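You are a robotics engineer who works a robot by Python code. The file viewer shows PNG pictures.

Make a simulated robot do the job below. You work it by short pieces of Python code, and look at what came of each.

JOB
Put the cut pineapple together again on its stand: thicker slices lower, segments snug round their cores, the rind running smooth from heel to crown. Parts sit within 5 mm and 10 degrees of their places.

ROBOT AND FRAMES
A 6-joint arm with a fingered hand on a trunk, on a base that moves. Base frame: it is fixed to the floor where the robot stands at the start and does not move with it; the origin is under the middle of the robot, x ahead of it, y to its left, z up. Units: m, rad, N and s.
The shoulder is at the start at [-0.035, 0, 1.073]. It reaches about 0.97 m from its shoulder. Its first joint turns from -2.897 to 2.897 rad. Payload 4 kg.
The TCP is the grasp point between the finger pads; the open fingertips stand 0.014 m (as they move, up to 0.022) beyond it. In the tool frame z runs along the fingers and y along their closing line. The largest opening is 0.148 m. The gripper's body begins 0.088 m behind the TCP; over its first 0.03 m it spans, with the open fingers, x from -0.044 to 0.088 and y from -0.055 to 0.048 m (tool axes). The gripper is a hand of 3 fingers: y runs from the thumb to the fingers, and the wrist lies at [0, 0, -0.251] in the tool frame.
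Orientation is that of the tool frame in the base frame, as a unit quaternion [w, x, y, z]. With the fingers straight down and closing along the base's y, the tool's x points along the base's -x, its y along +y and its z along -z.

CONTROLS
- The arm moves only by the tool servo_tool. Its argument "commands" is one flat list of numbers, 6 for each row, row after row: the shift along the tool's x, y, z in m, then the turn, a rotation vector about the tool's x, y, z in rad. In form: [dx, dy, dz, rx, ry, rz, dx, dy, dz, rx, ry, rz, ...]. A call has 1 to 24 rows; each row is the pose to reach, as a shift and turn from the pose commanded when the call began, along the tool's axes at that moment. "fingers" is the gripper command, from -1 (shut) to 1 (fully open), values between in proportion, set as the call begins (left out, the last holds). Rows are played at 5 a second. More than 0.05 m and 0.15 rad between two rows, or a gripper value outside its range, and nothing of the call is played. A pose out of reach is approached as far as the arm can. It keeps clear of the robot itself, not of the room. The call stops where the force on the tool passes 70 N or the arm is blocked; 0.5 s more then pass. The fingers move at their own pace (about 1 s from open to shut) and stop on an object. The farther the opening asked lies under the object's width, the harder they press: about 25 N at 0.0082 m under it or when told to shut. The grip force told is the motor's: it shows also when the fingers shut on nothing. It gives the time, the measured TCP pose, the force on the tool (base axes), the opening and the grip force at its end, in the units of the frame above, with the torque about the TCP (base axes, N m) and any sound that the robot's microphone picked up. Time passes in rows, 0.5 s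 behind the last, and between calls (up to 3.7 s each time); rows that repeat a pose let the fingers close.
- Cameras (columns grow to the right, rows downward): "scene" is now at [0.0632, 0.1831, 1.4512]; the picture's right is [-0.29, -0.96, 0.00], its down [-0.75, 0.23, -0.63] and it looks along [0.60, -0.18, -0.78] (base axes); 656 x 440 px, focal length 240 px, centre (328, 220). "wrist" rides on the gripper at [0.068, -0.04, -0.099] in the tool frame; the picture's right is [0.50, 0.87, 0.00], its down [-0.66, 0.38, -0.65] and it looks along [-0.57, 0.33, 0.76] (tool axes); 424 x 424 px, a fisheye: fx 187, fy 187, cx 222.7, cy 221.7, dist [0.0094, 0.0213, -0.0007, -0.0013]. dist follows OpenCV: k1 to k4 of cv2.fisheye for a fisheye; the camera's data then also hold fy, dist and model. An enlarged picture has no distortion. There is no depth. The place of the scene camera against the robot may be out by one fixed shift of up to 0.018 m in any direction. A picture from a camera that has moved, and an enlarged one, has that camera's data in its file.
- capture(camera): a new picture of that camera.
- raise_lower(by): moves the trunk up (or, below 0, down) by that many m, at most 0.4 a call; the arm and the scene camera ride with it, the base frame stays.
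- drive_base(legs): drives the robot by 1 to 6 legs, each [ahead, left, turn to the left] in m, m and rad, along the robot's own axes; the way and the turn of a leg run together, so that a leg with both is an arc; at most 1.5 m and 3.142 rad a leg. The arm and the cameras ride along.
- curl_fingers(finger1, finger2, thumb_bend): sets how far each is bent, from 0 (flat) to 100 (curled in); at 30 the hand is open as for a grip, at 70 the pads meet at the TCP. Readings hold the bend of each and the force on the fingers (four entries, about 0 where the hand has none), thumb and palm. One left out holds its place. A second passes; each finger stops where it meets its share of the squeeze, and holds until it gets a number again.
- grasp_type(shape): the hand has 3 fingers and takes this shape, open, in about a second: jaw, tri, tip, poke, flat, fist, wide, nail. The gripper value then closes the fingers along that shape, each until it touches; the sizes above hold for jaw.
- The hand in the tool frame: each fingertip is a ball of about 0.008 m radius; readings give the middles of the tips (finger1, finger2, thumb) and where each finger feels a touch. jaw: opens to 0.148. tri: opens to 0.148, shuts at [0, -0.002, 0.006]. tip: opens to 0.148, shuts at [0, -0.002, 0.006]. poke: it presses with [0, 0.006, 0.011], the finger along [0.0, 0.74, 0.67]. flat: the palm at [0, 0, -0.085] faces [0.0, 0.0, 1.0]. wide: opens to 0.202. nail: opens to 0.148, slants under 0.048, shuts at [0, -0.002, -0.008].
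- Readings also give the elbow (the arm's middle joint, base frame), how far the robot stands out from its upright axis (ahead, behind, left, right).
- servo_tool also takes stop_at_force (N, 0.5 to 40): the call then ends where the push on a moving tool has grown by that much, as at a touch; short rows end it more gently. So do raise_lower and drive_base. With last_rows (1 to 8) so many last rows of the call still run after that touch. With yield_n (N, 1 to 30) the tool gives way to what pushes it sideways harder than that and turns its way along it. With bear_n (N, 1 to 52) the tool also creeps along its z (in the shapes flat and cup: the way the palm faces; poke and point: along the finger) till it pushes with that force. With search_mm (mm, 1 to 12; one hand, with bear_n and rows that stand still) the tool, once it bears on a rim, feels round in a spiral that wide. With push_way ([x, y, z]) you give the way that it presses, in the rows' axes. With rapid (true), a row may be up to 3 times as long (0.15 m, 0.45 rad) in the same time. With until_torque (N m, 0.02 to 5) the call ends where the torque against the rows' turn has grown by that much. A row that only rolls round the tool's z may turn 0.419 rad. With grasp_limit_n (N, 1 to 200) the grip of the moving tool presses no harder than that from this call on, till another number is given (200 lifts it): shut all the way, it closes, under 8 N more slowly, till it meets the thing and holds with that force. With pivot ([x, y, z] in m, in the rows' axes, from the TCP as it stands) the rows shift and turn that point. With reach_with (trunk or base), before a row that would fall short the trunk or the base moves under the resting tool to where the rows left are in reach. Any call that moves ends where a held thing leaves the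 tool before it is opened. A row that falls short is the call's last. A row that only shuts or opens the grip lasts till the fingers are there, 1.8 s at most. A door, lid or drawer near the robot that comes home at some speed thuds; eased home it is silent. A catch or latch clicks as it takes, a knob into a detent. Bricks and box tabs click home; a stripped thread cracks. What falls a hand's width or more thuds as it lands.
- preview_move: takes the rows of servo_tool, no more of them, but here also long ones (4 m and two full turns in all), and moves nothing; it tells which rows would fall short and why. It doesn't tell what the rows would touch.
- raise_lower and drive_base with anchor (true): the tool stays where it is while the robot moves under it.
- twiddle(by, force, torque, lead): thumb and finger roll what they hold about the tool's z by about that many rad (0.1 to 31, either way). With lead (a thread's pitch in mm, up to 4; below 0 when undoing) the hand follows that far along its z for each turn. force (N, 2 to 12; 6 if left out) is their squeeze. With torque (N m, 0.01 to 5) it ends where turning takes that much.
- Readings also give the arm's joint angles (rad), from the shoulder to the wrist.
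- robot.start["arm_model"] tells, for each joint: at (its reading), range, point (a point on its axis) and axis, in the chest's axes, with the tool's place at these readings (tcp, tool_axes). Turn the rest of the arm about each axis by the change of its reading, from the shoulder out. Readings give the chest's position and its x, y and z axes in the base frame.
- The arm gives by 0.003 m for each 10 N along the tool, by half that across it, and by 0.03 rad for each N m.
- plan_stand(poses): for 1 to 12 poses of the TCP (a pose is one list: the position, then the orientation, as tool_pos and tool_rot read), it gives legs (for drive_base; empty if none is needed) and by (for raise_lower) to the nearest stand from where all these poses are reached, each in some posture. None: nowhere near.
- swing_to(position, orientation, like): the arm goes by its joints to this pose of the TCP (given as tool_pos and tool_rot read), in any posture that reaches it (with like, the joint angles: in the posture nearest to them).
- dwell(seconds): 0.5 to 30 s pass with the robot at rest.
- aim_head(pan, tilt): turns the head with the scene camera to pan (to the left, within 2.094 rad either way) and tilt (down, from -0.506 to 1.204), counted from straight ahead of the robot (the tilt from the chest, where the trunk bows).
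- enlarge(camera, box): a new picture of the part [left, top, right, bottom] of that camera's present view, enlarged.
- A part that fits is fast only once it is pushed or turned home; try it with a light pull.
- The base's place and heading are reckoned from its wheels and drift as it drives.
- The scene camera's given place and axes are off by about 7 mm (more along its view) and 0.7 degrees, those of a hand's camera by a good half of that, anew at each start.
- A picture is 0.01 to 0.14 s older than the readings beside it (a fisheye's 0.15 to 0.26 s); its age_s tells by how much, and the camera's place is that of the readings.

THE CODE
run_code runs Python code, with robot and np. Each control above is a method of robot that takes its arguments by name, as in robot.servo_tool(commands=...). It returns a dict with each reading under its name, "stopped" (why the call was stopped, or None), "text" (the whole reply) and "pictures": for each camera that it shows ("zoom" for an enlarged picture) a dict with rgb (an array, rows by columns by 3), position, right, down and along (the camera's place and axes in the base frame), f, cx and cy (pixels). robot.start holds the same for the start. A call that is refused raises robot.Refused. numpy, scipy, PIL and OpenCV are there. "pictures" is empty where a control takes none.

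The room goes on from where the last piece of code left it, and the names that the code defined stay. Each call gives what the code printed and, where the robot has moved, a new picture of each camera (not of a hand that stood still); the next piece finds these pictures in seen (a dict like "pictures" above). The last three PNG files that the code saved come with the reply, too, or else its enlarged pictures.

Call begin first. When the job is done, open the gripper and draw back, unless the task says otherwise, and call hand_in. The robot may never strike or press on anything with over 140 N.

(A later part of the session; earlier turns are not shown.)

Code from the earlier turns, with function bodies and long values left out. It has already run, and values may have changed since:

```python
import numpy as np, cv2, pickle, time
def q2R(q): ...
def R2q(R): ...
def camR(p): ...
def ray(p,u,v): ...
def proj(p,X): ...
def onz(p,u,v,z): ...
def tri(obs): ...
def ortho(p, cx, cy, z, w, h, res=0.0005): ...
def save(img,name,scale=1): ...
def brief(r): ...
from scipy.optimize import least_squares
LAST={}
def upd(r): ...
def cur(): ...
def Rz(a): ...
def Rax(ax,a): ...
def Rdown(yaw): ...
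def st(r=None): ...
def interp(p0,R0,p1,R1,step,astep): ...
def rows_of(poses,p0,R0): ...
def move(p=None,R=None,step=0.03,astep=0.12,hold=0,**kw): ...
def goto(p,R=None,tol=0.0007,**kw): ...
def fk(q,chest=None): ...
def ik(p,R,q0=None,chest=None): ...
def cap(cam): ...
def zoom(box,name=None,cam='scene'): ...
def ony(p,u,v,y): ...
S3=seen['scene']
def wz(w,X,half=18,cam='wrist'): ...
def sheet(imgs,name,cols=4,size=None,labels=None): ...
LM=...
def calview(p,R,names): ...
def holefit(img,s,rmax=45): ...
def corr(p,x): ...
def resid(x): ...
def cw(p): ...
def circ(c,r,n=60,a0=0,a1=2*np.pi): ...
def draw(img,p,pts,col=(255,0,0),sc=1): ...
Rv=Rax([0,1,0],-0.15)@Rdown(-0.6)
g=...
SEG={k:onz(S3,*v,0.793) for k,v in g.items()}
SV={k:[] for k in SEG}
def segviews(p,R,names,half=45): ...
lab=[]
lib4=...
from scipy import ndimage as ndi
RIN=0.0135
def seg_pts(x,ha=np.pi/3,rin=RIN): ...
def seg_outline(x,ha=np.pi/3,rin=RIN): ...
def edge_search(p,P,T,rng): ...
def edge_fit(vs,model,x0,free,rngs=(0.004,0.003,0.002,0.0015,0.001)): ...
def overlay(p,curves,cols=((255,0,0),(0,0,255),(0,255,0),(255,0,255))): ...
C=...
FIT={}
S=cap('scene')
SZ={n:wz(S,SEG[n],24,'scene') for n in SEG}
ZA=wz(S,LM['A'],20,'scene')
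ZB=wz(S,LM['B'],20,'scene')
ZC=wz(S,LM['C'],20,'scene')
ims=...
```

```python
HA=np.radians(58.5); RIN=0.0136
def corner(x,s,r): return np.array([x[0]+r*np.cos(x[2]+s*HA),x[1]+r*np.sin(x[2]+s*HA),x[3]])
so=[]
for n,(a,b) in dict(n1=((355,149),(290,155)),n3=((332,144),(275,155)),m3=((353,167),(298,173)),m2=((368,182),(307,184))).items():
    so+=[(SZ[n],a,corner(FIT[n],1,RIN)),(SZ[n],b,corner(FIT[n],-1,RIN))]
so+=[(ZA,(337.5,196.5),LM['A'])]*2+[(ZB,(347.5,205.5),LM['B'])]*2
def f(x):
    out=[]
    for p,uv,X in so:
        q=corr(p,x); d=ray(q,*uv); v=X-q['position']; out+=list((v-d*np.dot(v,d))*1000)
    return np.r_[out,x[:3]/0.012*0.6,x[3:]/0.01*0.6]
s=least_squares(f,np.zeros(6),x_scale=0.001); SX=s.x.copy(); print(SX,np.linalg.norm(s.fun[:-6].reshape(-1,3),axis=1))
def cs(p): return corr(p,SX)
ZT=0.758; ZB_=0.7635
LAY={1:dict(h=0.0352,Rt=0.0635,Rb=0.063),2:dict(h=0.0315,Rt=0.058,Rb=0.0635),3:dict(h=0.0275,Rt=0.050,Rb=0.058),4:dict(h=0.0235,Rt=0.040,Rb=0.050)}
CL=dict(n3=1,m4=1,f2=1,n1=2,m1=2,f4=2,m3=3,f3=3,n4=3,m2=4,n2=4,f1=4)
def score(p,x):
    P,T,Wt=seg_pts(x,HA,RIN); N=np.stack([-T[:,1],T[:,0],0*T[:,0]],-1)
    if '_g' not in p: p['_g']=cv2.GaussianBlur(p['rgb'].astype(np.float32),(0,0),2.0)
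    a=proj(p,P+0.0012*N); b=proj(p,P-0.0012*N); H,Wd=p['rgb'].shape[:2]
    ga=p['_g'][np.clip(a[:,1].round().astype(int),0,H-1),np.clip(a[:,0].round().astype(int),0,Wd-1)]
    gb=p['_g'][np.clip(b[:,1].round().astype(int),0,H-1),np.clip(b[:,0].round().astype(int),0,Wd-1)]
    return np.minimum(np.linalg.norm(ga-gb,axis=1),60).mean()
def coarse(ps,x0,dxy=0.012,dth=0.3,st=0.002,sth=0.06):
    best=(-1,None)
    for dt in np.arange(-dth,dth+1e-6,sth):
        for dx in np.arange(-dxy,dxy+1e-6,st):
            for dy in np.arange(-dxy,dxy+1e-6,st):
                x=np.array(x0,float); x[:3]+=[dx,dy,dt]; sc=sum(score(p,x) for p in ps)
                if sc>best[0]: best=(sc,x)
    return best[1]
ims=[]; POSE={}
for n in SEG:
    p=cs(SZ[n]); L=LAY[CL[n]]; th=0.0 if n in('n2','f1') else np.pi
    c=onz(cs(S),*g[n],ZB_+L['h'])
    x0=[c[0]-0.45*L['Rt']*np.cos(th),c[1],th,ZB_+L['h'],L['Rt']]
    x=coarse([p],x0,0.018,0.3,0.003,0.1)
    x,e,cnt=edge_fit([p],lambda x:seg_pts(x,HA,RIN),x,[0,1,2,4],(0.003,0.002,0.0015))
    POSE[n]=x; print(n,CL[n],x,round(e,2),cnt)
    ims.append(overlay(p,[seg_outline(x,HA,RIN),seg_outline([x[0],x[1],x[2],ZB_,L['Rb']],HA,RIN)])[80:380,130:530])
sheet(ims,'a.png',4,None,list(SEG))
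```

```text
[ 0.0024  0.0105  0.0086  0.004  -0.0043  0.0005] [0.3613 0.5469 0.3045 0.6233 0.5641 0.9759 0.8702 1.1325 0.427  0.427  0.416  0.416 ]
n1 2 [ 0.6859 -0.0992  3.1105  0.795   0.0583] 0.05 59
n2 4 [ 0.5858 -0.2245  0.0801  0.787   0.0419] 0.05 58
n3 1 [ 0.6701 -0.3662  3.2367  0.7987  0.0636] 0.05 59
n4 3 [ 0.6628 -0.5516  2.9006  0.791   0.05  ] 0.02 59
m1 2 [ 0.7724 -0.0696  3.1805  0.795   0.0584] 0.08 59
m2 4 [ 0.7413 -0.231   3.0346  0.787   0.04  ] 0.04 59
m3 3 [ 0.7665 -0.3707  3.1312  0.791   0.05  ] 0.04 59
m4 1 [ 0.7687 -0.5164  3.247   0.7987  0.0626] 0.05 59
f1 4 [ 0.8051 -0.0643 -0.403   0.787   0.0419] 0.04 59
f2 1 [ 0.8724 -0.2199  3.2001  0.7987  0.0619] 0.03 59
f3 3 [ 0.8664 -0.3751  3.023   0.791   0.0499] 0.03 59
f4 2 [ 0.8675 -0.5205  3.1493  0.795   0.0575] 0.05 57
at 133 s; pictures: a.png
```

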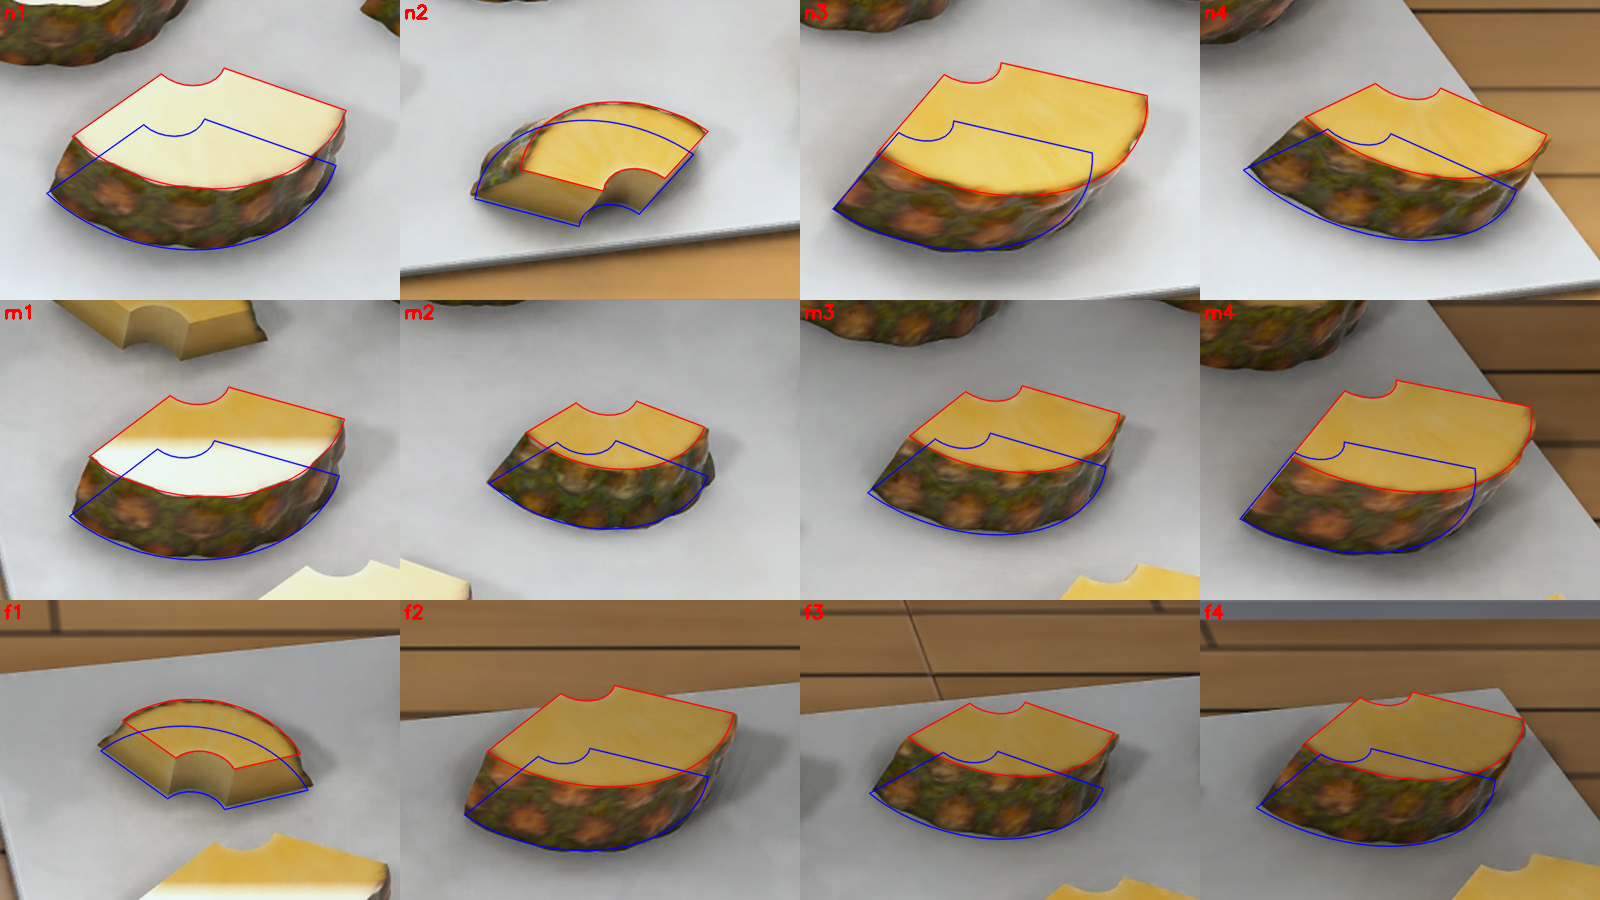

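```python
def unwrap(p,x,L,res=0.0003):
    nv=int(L['h']/res); A,V=np.meshgrid(np.linspace(-np.pi/3,np.pi/3,400),np.linspace(1,0,nv))
    r=L['Rb']+(L['Rt']-L['Rb'])*V+0.001*np.sin(np.pi*V)
    X=np.stack([x[0]+r*np.cos(x[2]+A),x[1]+r*np.sin(x[2]+A),x[3]-L['h']*(1-V)],-1)
    uv=proj(p,X).astype(np.float32)
    return np.clip(cv2.remap(p['rgb'],uv[...,0],uv[...,1],cv2.INTER_CUBIC)*1.7,0,255).astype(np.uint8)
cols=[]
for grp in [[(SV['m2'][0],'m2'),(SV['m3'][1],'m3'),(SV['m1'][0],'m1'),(SV['f2'][0],'f2')],[(cs(SZ[n]),n) for n in('m2','f3','n1','n3')],[(cs(SZ[n]),n) for n in('m2','n4','f4','m4')],[(cs(SZ[n]),n) for n in('m2','m3','m1','f2')]]:
    cols.append(np.vstack([unwrap(p,POSE[n],LAY[CL[n]]) for p,n in grp]))
save(np.hstack(cols),'a.png')
ZH=cs(wz(S,np.array([0.87,0.2,0.78]),26,'scene')); ZD=cs(wz(S,np.array([0.89,0.315,0.78]),20,'scene')); ZK=cs(wz(S,np.array([0.68,0.51,0.77]),20,'scene')); ZR=cs(wz(S,np.array([0.89,0.57,0.8]),24,'scene')); ZS=cs(wz(S,np.array([0.585,0.245,0.83]),40,'scene'))
sheet([ZH['rgb'],ZD['rgb'],ZK['rgb'],ZR['rgb'],ZS['rgb'],ZC['rgb']],'b.png',2)
```

```text
at 133 s; pictures: a.png, b.png
```

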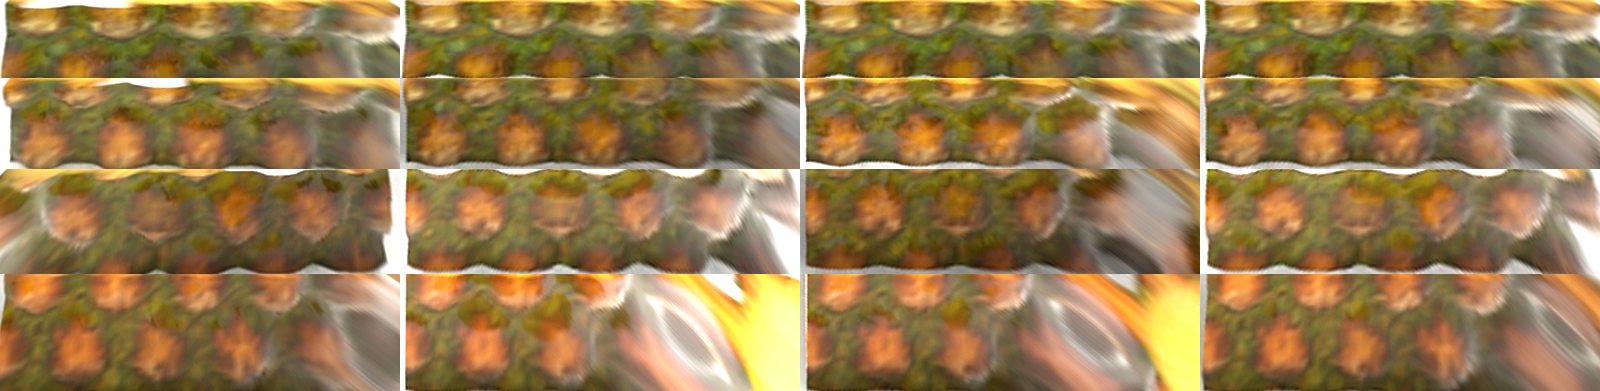

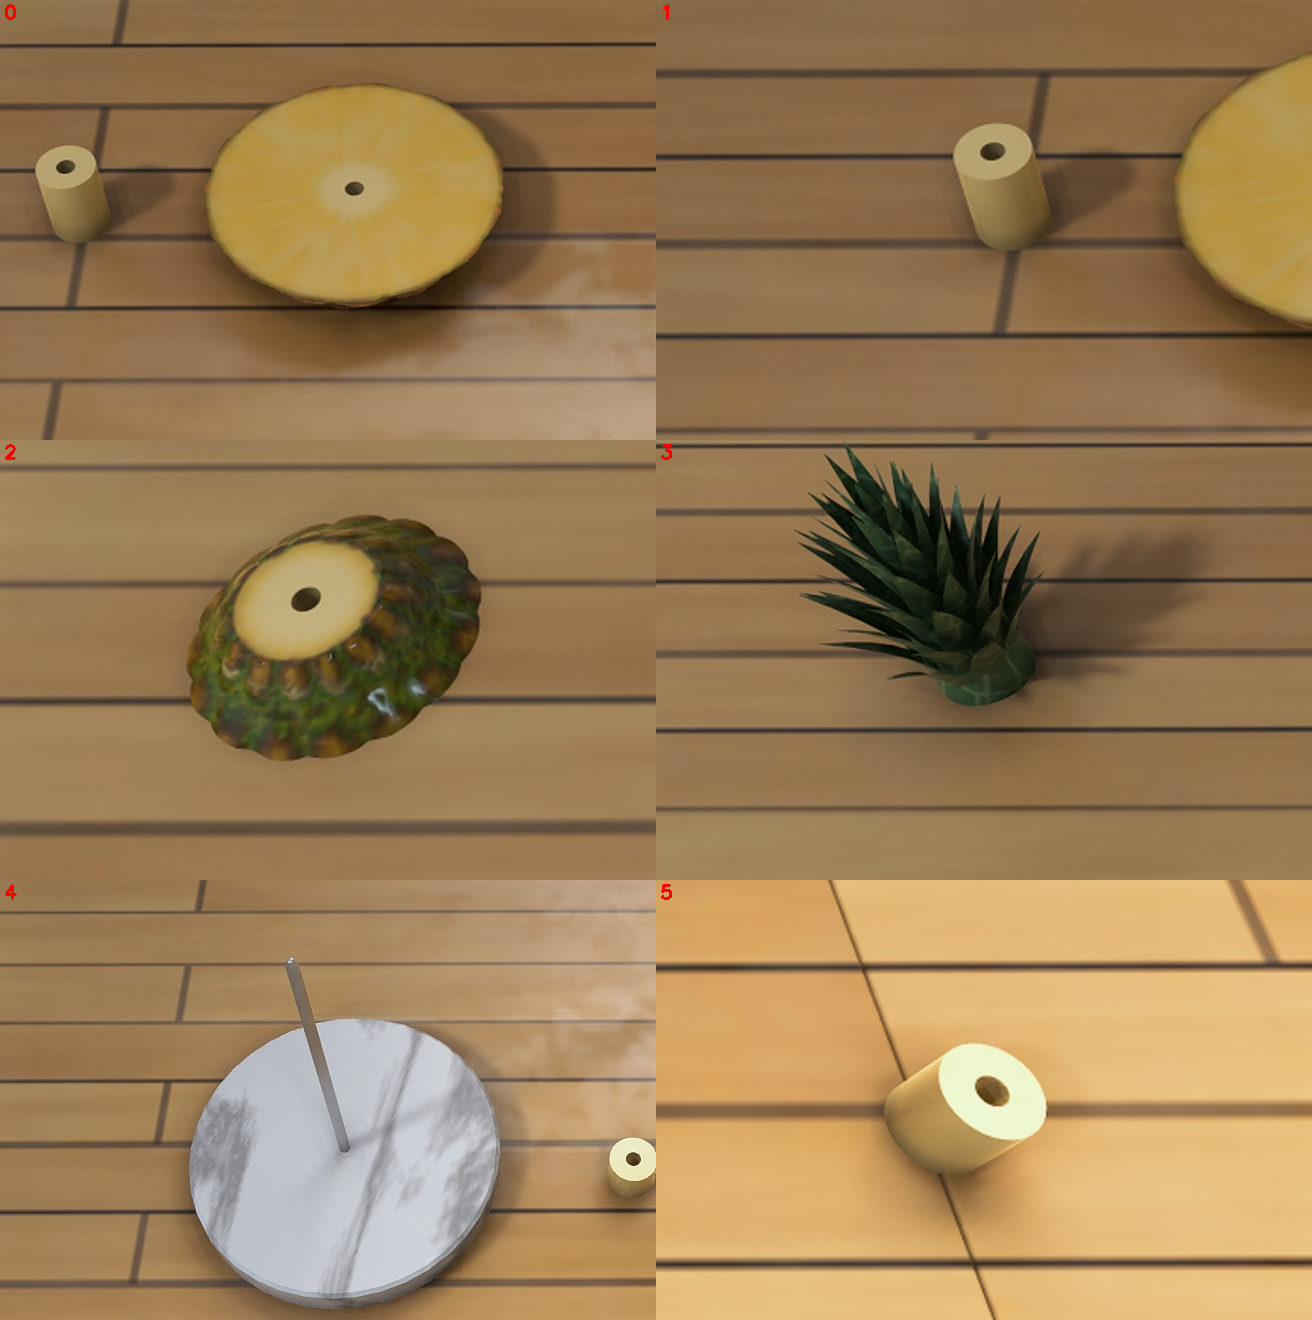

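```python
def cyl_from(p,top,front,r):
    # top: pixel of the axis at the top; front: pixel of the nearest point of the foot on the table
    f=onz(p,*front,ZT); d=f[:2]-p['position'][:2]; d/=np.linalg.norm(d); c=f[:2]+r*d
    v=ray(p,*top); t=np.dot(c-p['position'][:2],v[:2])/np.dot(v[:2],v[:2]); return p['position']+t*v
LM['D']=cyl_from(ZD,(336.5,151.5),(357,250),0.013); print('D',LM['D'],LM['D'][2]-ZT)
LM['C']=cyl_from(cs(ZC),(336,211),(246,282),0.013); print('C',LM['C'],LM['C'][2]-ZT)
for z in (0.78,0.785,0.79): print('heel',onz(ZH,354.5,188,z), np.linalg.norm(onz(ZH,207,198,z)-onz(ZH,503,180,z))/2)
print('cap',onz(ZK,306,159,0.78),onz(ZK,191,270,ZT),onz(ZK,478,128,ZT))
print('crown',onz(ZR,345,262,ZT))
b=onz(ZS,344.5,268,0.772); v=ray(ZS,291,80); t=np.dot(b[:2]-ZS['position'][:2],v[:2])/np.dot(v[:2],v[:2]); print('spike',b,ZS['position']+t*v)
goto([0.50,-0.2,1.08],Rdown(-1.2))
r=upd(robot.drive_base(legs=[[0,0.36,0]])); st()
```

```text
D [0.8969 0.3102 0.7916] 0.03360041652520751
C [ 0.4179 -0.3131  0.787 ] 0.028985199461913136
heel [0.8777 0.1868 0.78  ] 0.06498835073575143
heel [0.8728 0.1867 0.785 ] 0.06448753694432885
heel [0.8678 0.1866 0.79  ] 0.06398672315290625
cap [0.6875 0.5111 0.78  ] [0.6684 0.5506 0.758 ] [0.7065 0.4724 0.758 ]
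crown [0.899  0.5814 0.758 ]
spike [0.5765 0.243  0.772 ] [0.5767 0.2421 0.9553]
stop: None pos [0.5538, 0.1455, 1.079] q [0.0, 0.568, 0.823, 0.0] F [-0.5, 0.5, 0.0] T [0.0, -0.03, -0.01] w 0.1478 g 0.0 ff [0.0, 0.1, 0.0, 0.1, 0.0, 0.0] J [0.342, -0.014, 0.0, 1.848, 0.065, 1.147, -0.869] base [0.2088, 0.3231, -0.141]
at 141 s; pictures: scene, wrist
```

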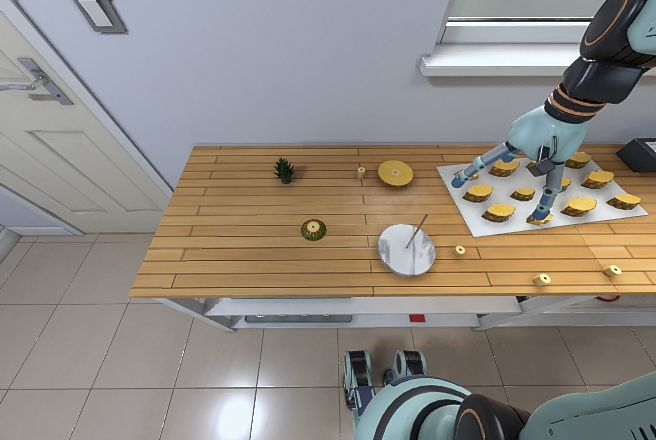

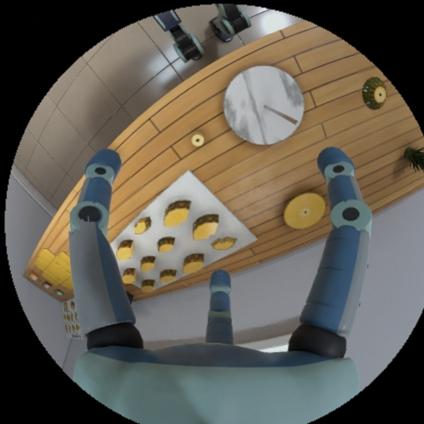

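```python
S=cs(cap('scene')); za=cs(wz(S,LM['A'],20,'scene')); c,e=holefit(za['rgb'],proj(za,LM['A'])); print('A now',onz(za,*c,LM['A'][2]),LM['A'])
H0=np.array([0.872,0.187,0.787])
HV=[];DV=[]
def look(p,R,targets):
    q,e=ik(np.array(p),R)
    if e>1e-3: print('no ik',p,e); return
    goto(np.array(p),R); robot.dwell(seconds=0.5); w=cw(cap('wrist'))
    for X,size,L in targets:
        dist=np.linalg.norm(X-w['position'])
        z=wz(w,X,max(20,int(187*size/dist)))
        if z is not None: L.append(cw(z))
move([0.75,0.2,1.06],Rdown(-0.7))
T=[(H0-[0,0,0.01],0.08,HV),(LM['D']-[0,0,0.015],0.03,DV)]
look([0.84,0.22,0.90],Rax([0,1,0],-0.25)@Rdown(-0.6),T)
look([0.76,0.16,0.83],Rax([0,1,0],-0.5)@Rdown(-0.5),T)
look([0.84,0.28,0.90],Rax([0,1,0],-0.25)@Rdown(-1.6),T)
sheet([v['rgb'] for v in HV+DV],'a.png',3)
```

```text
A now [0.5418 0.0873 0.7815] [0.5418 0.0873 0.7815]
at 153 s; pictures: scene, wrist, a.png
```

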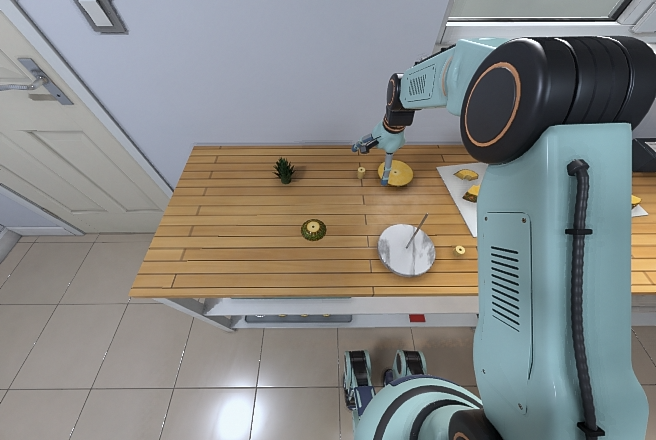

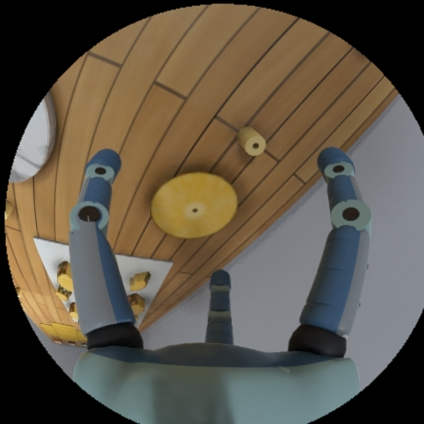

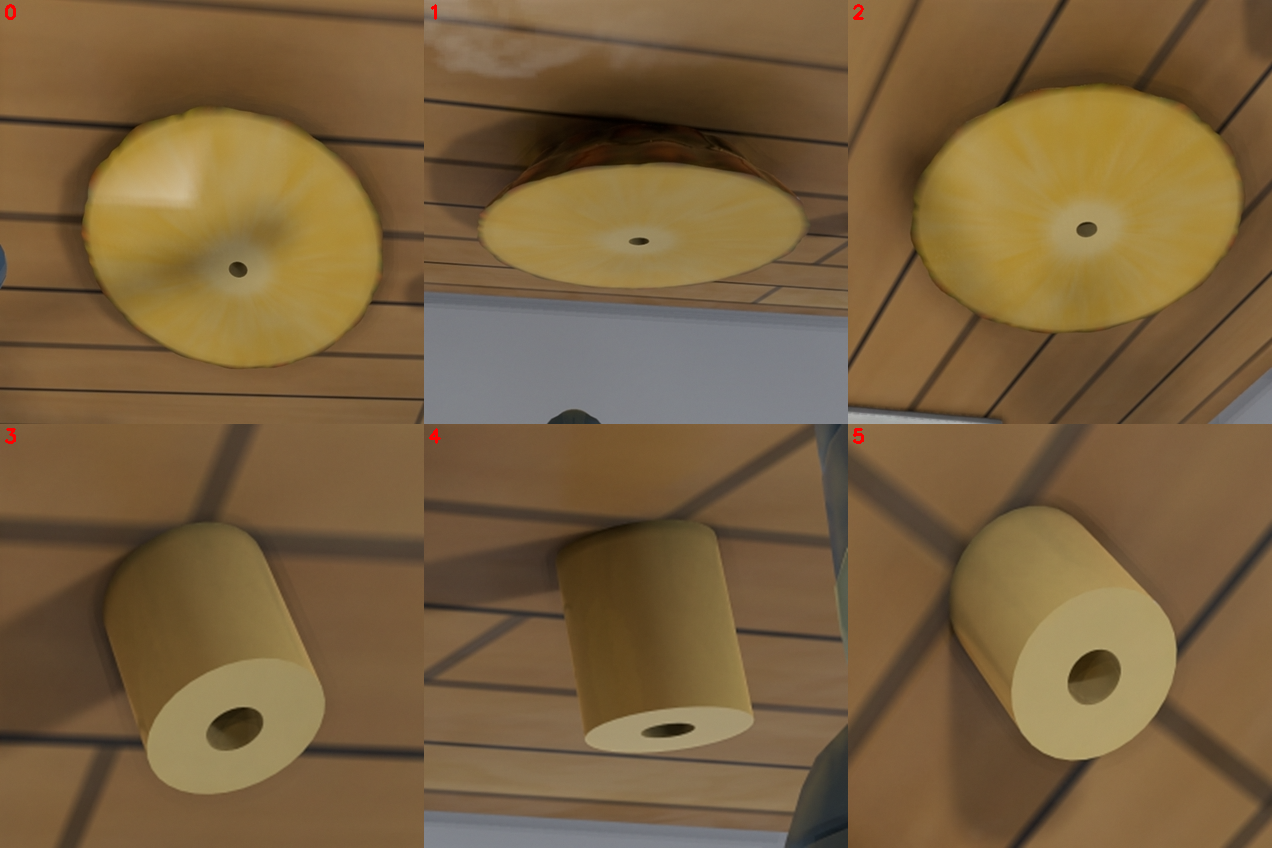

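```python
lib5=r'''
def ring_pts(c,rs,ws=None,n=32):
    P=[];T=[];Wt=[]; a=np.linspace(0,2*np.pi,n,endpoint=False)
    for i,r in enumerate(rs):
        P.append(np.array(c[:3])+r*np.stack([np.cos(a),np.sin(a),0*a],-1)); T.append(np.stack([-np.sin(a),np.cos(a),0*a],-1)); Wt.append(np.full(n,ws[i] if ws else 1.))
    return np.vstack(P),np.vstack(T),np.concatenate(Wt)
def find_hole(p,X,rad=0.012,rh=0.004,res=0.0002):
    # dark hole in a light face, searched in the plane z=X[2]
    o=ortho(p,X[0],X[1],X[2],2*rad+0.024,2*rad+0.024,res)[...,1].astype(np.float32)
    n=int(0.0085/res); yy,xx=np.mgrid[-n:n+1,-n:n+1]*res; rr=np.hypot(xx,yy)
    k=((rr>rh*1.05)&(rr<rh*2)).astype(np.float32); k/=k.sum(); k2=(rr<rh*0.95).astype(np.float32); k2/=k2.sum()
    m=cv2.filter2D(o,-1,k-k2); N=o.shape[0]; b=int(0.012/res); m[:b]=m[-b:]=-99; m[:,:b]=m[:,-b:]=-99
    v,u=np.unravel_index(np.argmax(m),m.shape)
    return np.array([X[0]-(v-N/2)*res,X[1]-(u-N/2)*res,X[2]])
def fit_hole(vs,X,rs=(0.004,0.013),ws=None,freez=True,rad=0.012):
    X=np.array(X,float); pts=[find_hole(p,X,rad) for p in vs]
    if len(vs)>1 and freez: X0,res=tri([(p,*proj(p,q)) for p,q in zip(vs,pts)])
    else: X0=np.mean(pts,0)
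    return edge_fit(vs,lambda x:ring_pts(x,rs,ws),X0,[0,1,2] if (freez and len(vs)>1) else [0,1],(0.0015,0.001))
'''
open('lib5.py','w').write(lib5); exec(lib5)
print('A',fit_hole([za],LM['A']),LM['A'])
xD=fit_hole(DV,LM['D']); print('D',xD)
xH=fit_hole(HV,H0,(0.004,)); print('H',xH)
xH2=edge_fit(HV,lambda x:ring_pts(x,(0.004,x[3]),(1,0.4)),list(xH[0])+[0.064],[0,1,2,3],(0.003,0.002,0.001)); print(xH2)
c=xH2[0][:3]
p=HV[1]; im=cv2.resize(np.clip(p['rgb']*2.2,0,255).astype(np.uint8),None,fx=2,fy=2,interpolation=cv2.INTER_CUBIC)
draw(im,p,circ(c,xH2[0][3]),(255,0,0),2); draw(im,p,circ([c[0],c[1],ZT],0.035),(0,255,0),2); draw(im,p,circ([c[0],c[1],(ZT+c[2])/2],0.053),(0,0,255),2)
save(im[100:700],'a.png')
sheet([overlay(p,[circ(xD[0],0.013),circ([*xD[0][:2],ZT],0.013)]) for p in DV],'b.png',3)
```

```text
A (array([0.5457, 0.0906, 0.7815]), np.float64(0.04391781801357797), 64) [0.5418 0.0873 0.7815]
D (array([0.8952, 0.3135, 0.7952]), np.float64(0.09356939436589536), 162)
H (array([0.8733, 0.1911, 0.7865]), np.float64(0.049374864237977656), 87)
(array([0.8733, 0.191 , 0.7864, 0.0637]), np.float64(0.05366451366887598), 182)
at 153 s; pictures: a.png, b.png
```

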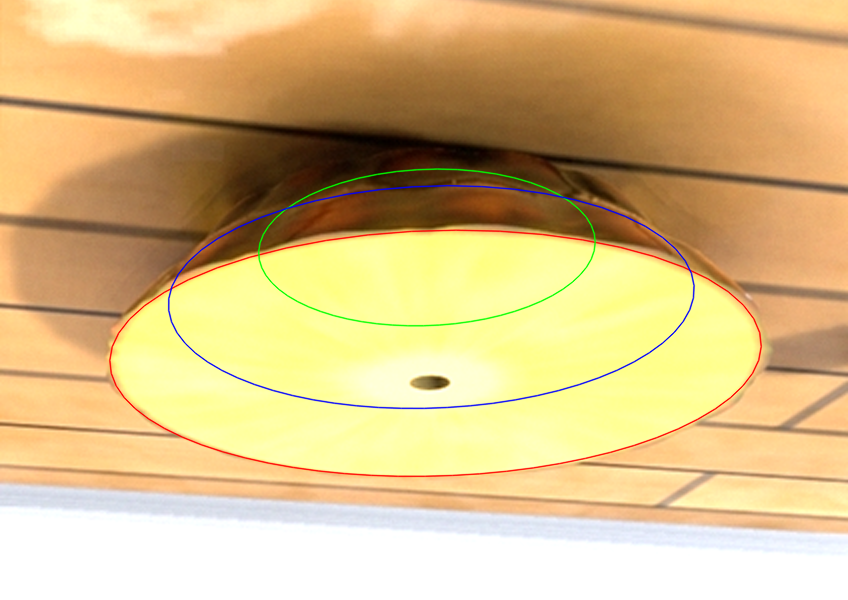

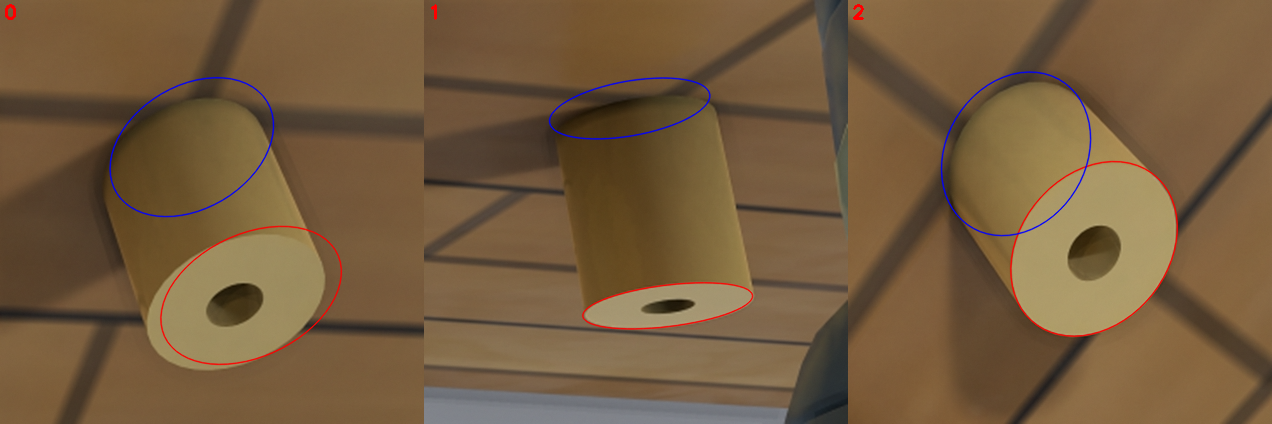

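```python
def single(p,X,rs):
    x,e,n=edge_fit([p],lambda x:ring_pts(x,rs),find_hole(p,X),[0,1,2],(0.0015,0.001,0.0007)); return x
pd=[proj(p,single(p,xD[0],(0.004,0.013))) for p in DV]
print([single(p,xD[0],(0.004,0.013)) for p in DV])
ph=[proj(p,fit_hole([p],xH[0],(0.004,))[0]) for p in HV]
for a,b in [(0,1),(0,2),(1,2)]:
    print(a,b,'D',tri([(DV[a],*pd[a]),(DV[b],*pd[b])]),'H',tri([(HV[a],*ph[a]),(HV[b],*ph[b])]))
for p,q in zip(DV,HV): print(p['position'],q['position'],p['f'],p['cx'],p['cy'],p['age_s'])
```

```text
[array([0.8968, 0.3119, 0.7945]), array([0.8951, 0.3139, 0.7952]), array([0.896 , 0.3132, 0.794 ])]
0 1 D (array([0.8953, 0.3125, 0.7954]), array([0.0013, 0.0013])) H (array([0.8732, 0.1904, 0.7869]), array([0.001, 0.001]))
0 2 D (array([0.8975, 0.3127, 0.7928]), array([0.0007, 0.0007])) H (array([0.8747, 0.1892, 0.7846]), array([0.0005, 0.0005]))
1 2 D (array([0.895 , 0.3136, 0.7953]), array([0.0002, 0.0002])) H (array([0.8732, 0.1913, 0.7865]), array([0.0001, 0.0001]))
[0.7392 0.2258 0.9741] [0.7392 0.2258 0.9741] 1499.2 -365.9 715.2 0.229
[0.643  0.1611 0.8782] [0.643  0.1611 0.8782] 1569.9 -599.9 218.7 0.248
[0.7784 0.3517 0.9845] [0.7784 0.3517 0.9845] 1366.5 -12.6 843.3 0.236
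at 153 s; pictures: none, as the robot has not moved
```

```python
def U(a): return np.array([np.cos(a),np.sin(a),0.])
EZ=np.array([0,0,1.])
def Rlean(az,lean):
    u=U(az); z=-np.cos(lean)*EZ-np.sin(lean)*u; y=-np.cos(lean)*u+np.sin(lean)*EZ
    return np.array([np.cross(y,z),y,z]).T
def curl(a=None,b=None,c=None):
    kw={k:float(v) for k,v in dict(finger1=a,finger2=b,thumb_bend=c).items() if v is not None}
    return upd(robot.curl_fingers(**kw))
def tips():
    p,R=cur(); return p+np.array(LAST['fingertips'])@R.T
RH=Rlean(np.radians(195),np.radians(11))
goto([0.80,0.2,0.95],RH)
for b in [(0,10,20),(15,25,80),(20,20,60)]:
    r=curl(*b); print(b,r['bend'],r['fingertips'],r['width'])
print(r['text'])
```

```text
(0, 10, 20) [3.0, 10.0, 7.0] [[0.0958, 0.0558, -0.0118], [-0.0898, 0.0528, -0.0073], [0.0, -0.095, -0.0007]] 0.1631
(15, 25, 80) [15.0, 25.0, 31.0] [[0.0857, 0.0489, -0.0041], [-0.0764, 0.0441, 0.0023], [0.0003, -0.0285, 0.0151]] 0.103
(20, 20, 60) [20.0, 20.0, 39.0] [[0.0828, 0.0463, -0.0001], [-0.0808, 0.0459, 0.0002], [-0.0007, -0.0291, 0.0073]] 0.097
time_s: 158.5
tool_pos: [0.8008, 0.2016, 0.9503]
tool_rot: [0.059, 0.606, 0.789, 0.078]
wrist_force: [0.7, -0.1, -0.9]
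mean force: [-0.11, -0.13, -0.11]
ft_torque: [0.01, -0.01, 0.0]
width: 0.097
gripper_force: 0.1
shape: fingers
bend: [20.0, 20.0, 39.0]
finger forces: [0.1, 0.0, 0.0, 0.0, 0.0, 0.1]
fingertips: [[0.0828, 0.0463, -0.0001], [-0.0808, 0.0459, 0.0002], [-0.0007, -0.0291, 0.0073]]
joint angles: [0.098, 0.553, 0.0, 1.349, 0.141, 0.904, -0.578]
elbow: [0.441, 0.2675, 1.3287]
trunk travel left (down, up): [-0.225, 0.092]
robot x, y, heading: [0.2088, 0.3231, -0.141]
stands out: [0.692, 0.302, 0.335, 0.26]
chest position: [0.1434, 0.3332, 1.0781]
chest axes: [[0.9752, -0.143, -0.1687], [0.145, 0.9894, 0.0], [0.1669, -0.0245, 0.9857]]
head pan, tilt: [-0.002, 0.998]
stops so far: 1
at 158 s; pictures: scene, wrist
```

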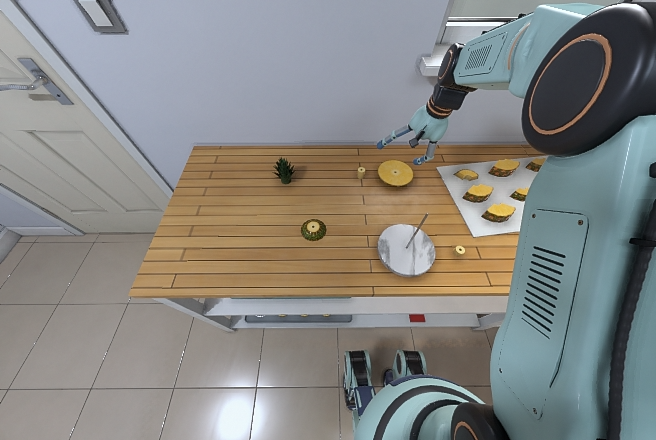

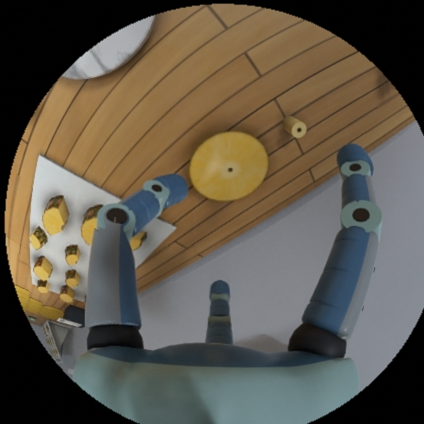

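```python
for b in [(20,20,60),(28,28,55),(30,30,50),(35,35,40),(30,30,30),(58,58,62),(62,62,66),(66,66,70),(0,0,62),(20,20,62)]:
    r=curl(*b); t1=r['fingertips']; r=upd(robot.dwell(seconds=0.7)); print(b,r['bend'],r['fingertips'],np.abs(np.array(t1)-r['fingertips']).max().round(4))
```

```text
(20, 20, 60) [20.0, 20.0, 61.0] [[0.0828, 0.0463, -0.0001], [-0.0808, 0.0459, 0.0002], [-0.0005, -0.0243, 0.0036]] 0.0011
(28, 28, 55) [28.0, 27.0, 56.0] [[0.0736, 0.0423, 0.005], [-0.0745, 0.0422, 0.0043], [-0.0004, -0.0336, 0.0051]] 0.0013
(30, 30, 50) [30.0, 30.0, 43.0] [[0.0711, 0.0409, 0.0057], [-0.0716, 0.0415, 0.0053], [0.0004, -0.0427, 0.0053]] 0.0
(35, 35, 40) [35.0, 35.0, 38.0] [[0.0623, 0.0361, 0.0054], [-0.0644, 0.0366, 0.006], [0.0001, -0.0632, 0.0066]] 0.0007
(30, 30, 30) [29.0, 30.0, 30.0] [[0.0722, 0.041, 0.0063], [-0.0716, 0.0415, 0.0058], [-0.0005, -0.082, 0.0055]] 0.0
(58, 58, 62) [57.0, 57.0, 62.0] [[0.0277, 0.0157, 0.0048], [-0.0277, 0.016, 0.0067], [0.0004, -0.023, 0.0054]] 0.0114
(62, 62, 66) [62.0, 62.0, 66.0] [[0.0189, 0.0111, 0.0054], [-0.0199, 0.011, 0.0062], [0.0004, -0.0155, 0.0062]] 0.0
(66, 66, 70) [66.0, 66.0, 70.0] [[0.0143, 0.008, 0.0064], [-0.0126, 0.0074, 0.0059], [-0.0004, -0.008, 0.0057]] 0.0006
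(0, 0, 62) [5.0, 6.0, 63.0] [[0.0949, 0.0551, -0.0106], [-0.0935, 0.0542, -0.0108], [-0.0003, -0.023, 0.0059]] 0.032
(20, 20, 62) [20.0, 20.0, 63.0] [[0.0814, 0.047, -0.0004], [-0.0814, 0.0472, 0.0], [0.0001, -0.0206, 0.0057]] 0.0038
at 176 s; pictures: scene, wrist
```

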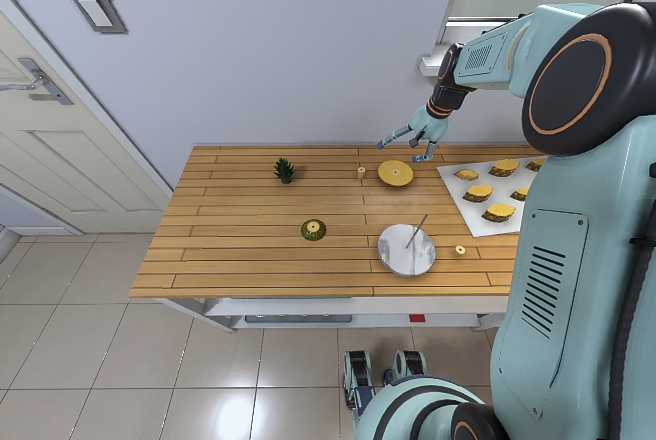

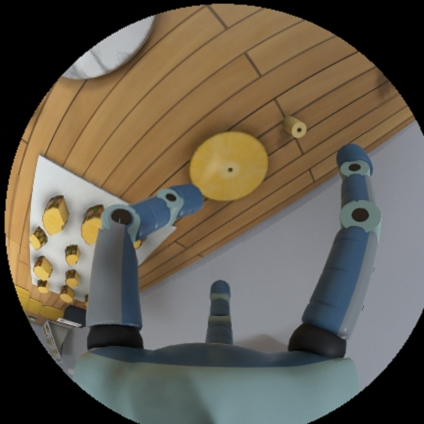

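```python
upd(robot.grasp_type(shape='jaw'))
SP=np.array([0.580,0.246,0.955])
move([0.72,0.22,1.04],RH)
PV=[]
T=[(SP-[0,0,0.015],0.028,PV)]
look([0.55,0.238,1.005],RH,T)
look([0.585,0.21,0.995],RH,T)
look([0.55,0.27,0.995],RH,T)
look([0.56,0.238,1.0],Rlean(np.radians(195+70),np.radians(11)),T)
def vrect(p,X,w=0.03,h=0.05,res=0.0001):
    d=X[:2]-p['position'][:2]; d/=np.linalg.norm(d); s=np.array([d[1],-d[0],0])
    Uu,V=np.meshgrid(np.arange(int(w/res)),np.arange(int(h/res)))
    P=X+((Uu*res-w/2))[...,None]*s+((0.012-V*res))[...,None]*EZ
    uv=proj(p,P).astype(np.float32); return cv2.remap(p['rgb'],uv[...,0],uv[...,1],cv2.INTER_CUBIC),s
sheet([p['rgb'] for p in PV],'a.png',4)
sheet([vrect(p,SP)[0] for p in PV],'b.png',4)
```

```text
at 191 s; pictures: scene, wrist, a.png, b.png
```

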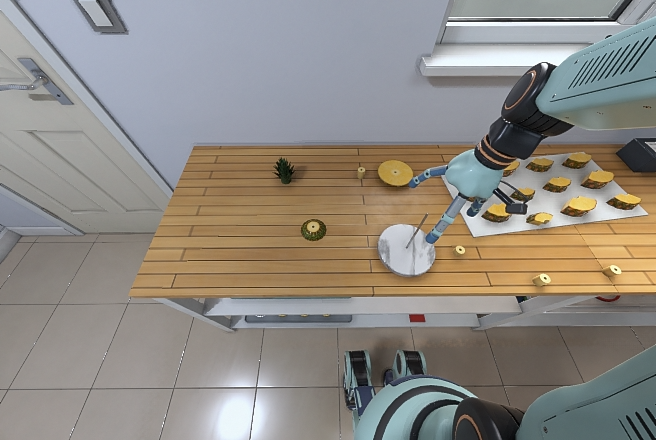

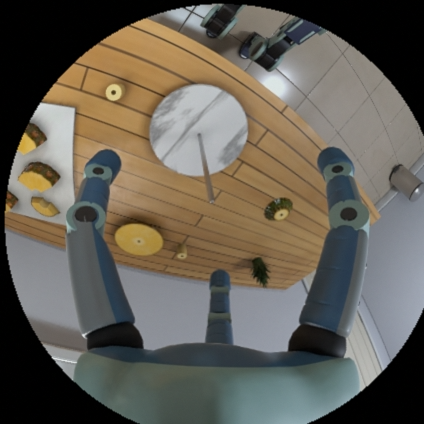

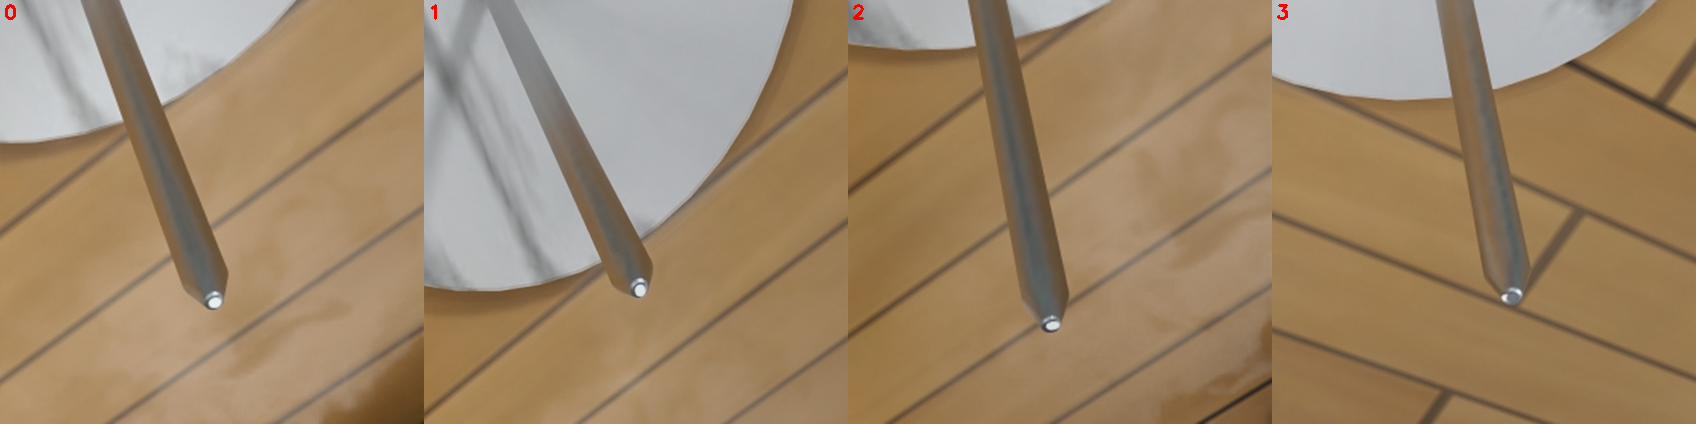

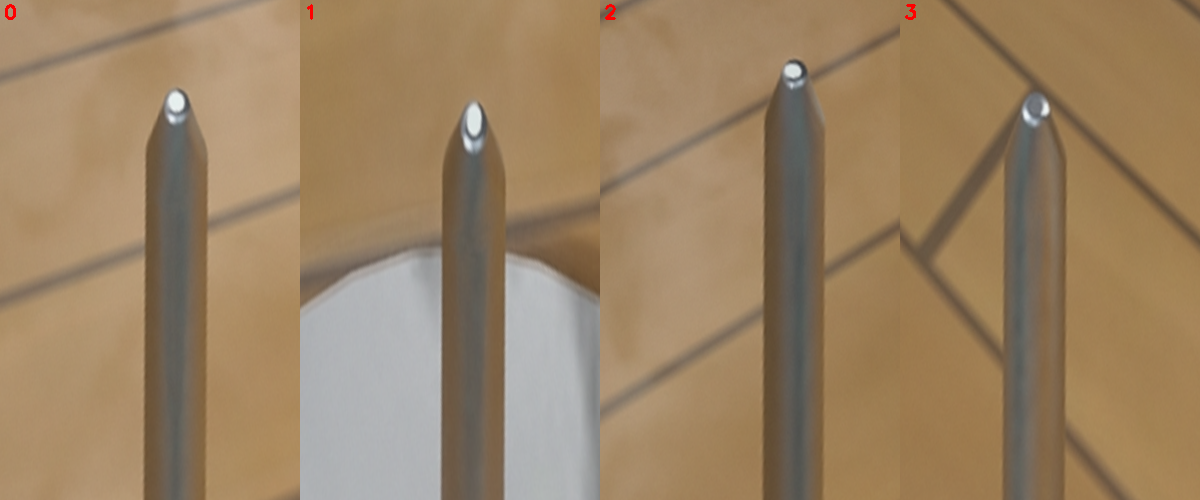

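```python
tp=[(215,302),(640-424,289),(1052-848,325),(1513-1272,296)]
SP,res=tri([(p,*t) for p,t in zip(PV,tp)]); print(SP,res)
print(tri([(p,*t) for p,t in zip(PV[:3],tp[:3])]))
for p,t in zip(PV,tp): print(onz(p,*t,SP[2]))
w=cw(cap('wrist')); zb=cw(wz(w,np.array([SP[0],SP[1],0.772]),60)); 
save(overlay(zb,[circ([SP[0],SP[1],0.772],0.085),circ([SP[0],SP[1],0.772],0.003),circ([SP[0],SP[1],ZT],0.085)]),'b.png',2)
move([0.72,0.22,1.04],RH)
HC=np.array([0.8738,0.1905,0.786])
curl(18,18,60)
def tcp_for(X,R,local): return np.array(X)-R@np.array(local)
# heel centre lies at tool y=0.039 in the plane of the fingertips
PH=tcp_for([HC[0],HC[1],0.7835],RH,[0,0.039,0.005])
back=U(np.radians(195))
goto(PH+0.014*back+[0,0,0.05],RH); robot.dwell(seconds=0.5); st(); print(tips())
w=cw(cap('wrist')); z=cw(wz(w,HC,70)); 
xh=edge_fit([z],lambda x:ring_pts(x,(0.004,0.0637),(1,0.4)),find_hole(z,HC),[0,1,2],(0.003,0.002,0.001)); print(xh)
save(overlay(z,[circ(xh[0],0.0637),circ(xh[0],0.004)]),'a.png')
```

```text
[0.5751 0.2449 0.9624] [0.0007 0.0003 0.0007 0.0004]
(array([0.5745, 0.2453, 0.9635]), array([0.0007, 0.0004, 0.0004]))
[0.5749 0.2456 0.9624]
[0.5755 0.245  0.9624]
[0.5755 0.2441 0.9624]
[0.5747 0.2447 0.9624]
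stop: None pos [0.821, 0.1754, 0.8298] q [0.059, 0.606, 0.79, 0.076] F [0.7, 0.0, 0.1] T [0.01, 0.02, 0.0] w 0.0945 g 0.0 ff [0.0, 0.0, 0.0, 0.0, 0.0, 0.0] J [0.127, 0.789, 0.0, 1.269, 0.176, 0.756, -0.651] base [0.2088, 0.3232, -0.141]
[[0.8448 0.2674 0.8407]
 [0.8876 0.1071 0.8391]
 [0.7999 0.1694 0.8217]]
(array([0.873 , 0.1902, 0.7872]), np.float64(0.03463624831887002), 62)
at 199 s; pictures: scene, wrist, b.png, a.png
```

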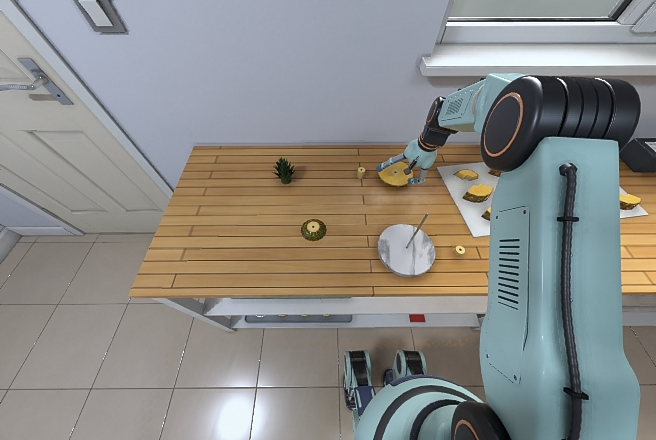

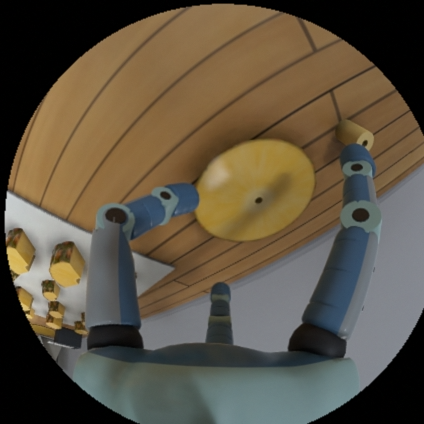

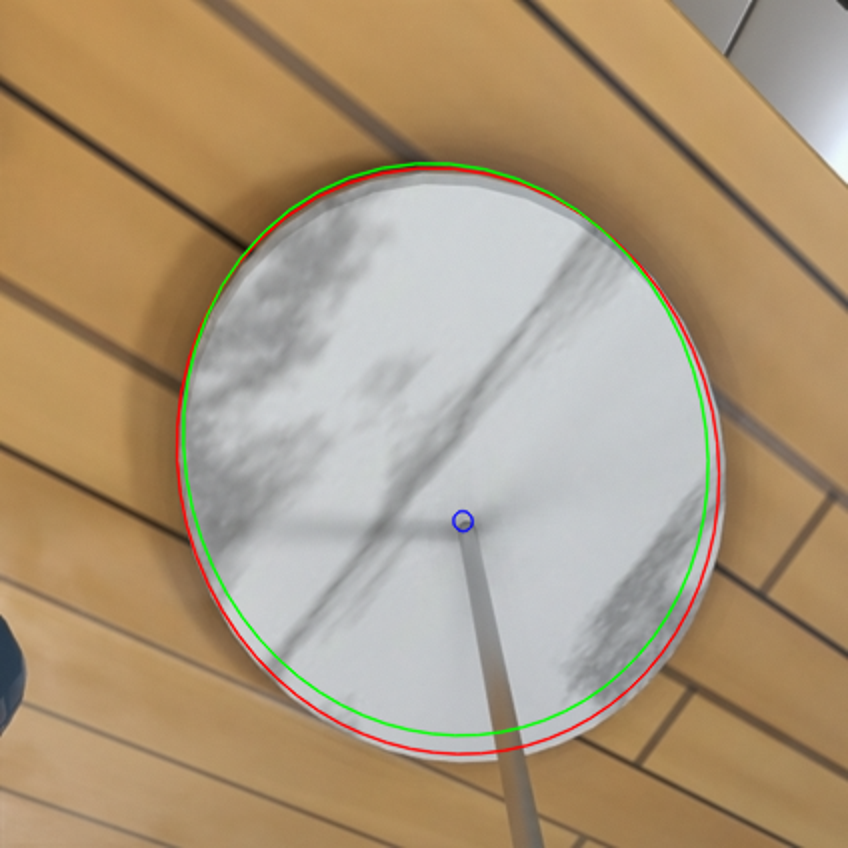

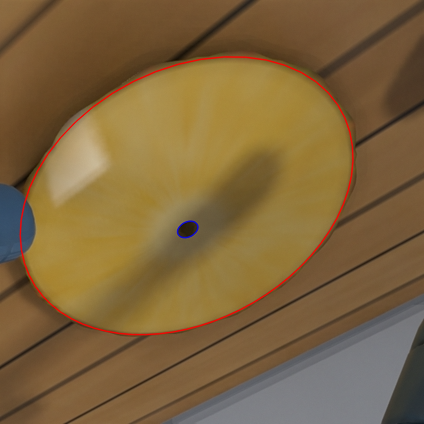

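```python
HC=np.array([0.8732,0.1903,0.7868])
PH=tcp_for([HC[0],HC[1],0.784],RH,[0,0.039,0.005])
r=move(PH+0.014*back,RH,step=0.006,stop_at_force=3); st(); print(tips())
if not r['stopped']:
    r=move(PH,RH,step=0.003,stop_at_force=2,grasp_limit_n=12); st(); print(tips())
    robot.dwell(seconds=0.5)
    w=cw(cap('wrist')); save(w['rgb'],'a.png',2)
    S=cs(cap('scene')); z=cs(wz(S,HC,26,'scene')); save(z['rgb'],'b.png')
```

```text
stop: None pos [0.822, 0.1767, 0.7829] q [0.059, 0.606, 0.79, 0.076] F [0.2, -1.0, -0.3] T [0.02, 0.0, -0.02] w 0.0945 g 0.0 ff [0.0, 0.1, 0.0, 0.1, 0.0, 0.0] J [0.122, 0.867, 0.0, 1.265, 0.19, 0.681, -0.667] base [0.2088, 0.3232, -0.141]
[[0.8458 0.2687 0.7938]
 [0.8886 0.1084 0.7922]
 [0.8009 0.1707 0.7748]]
stop: None pos [0.8333, 0.1808, 0.7799] q [0.058, 0.609, 0.787, 0.078] F [-0.8, 0.3, -0.7] T [0.01, -0.03, 0.02] w 0.0928 g 0.7 ff [0.0, 0.0, 0.0, 0.1, 0.8, 0.0] J [0.112, 0.901, 0.0, 1.199, 0.175, 0.712, -0.632] base [0.2088, 0.3232, -0.141]
[[0.8579 0.2726 0.7913]
 [0.8993 0.1119 0.7889]
 [0.8135 0.1761 0.7733]]
at 203 s; pictures: scene, wrist, a.png, b.png
```

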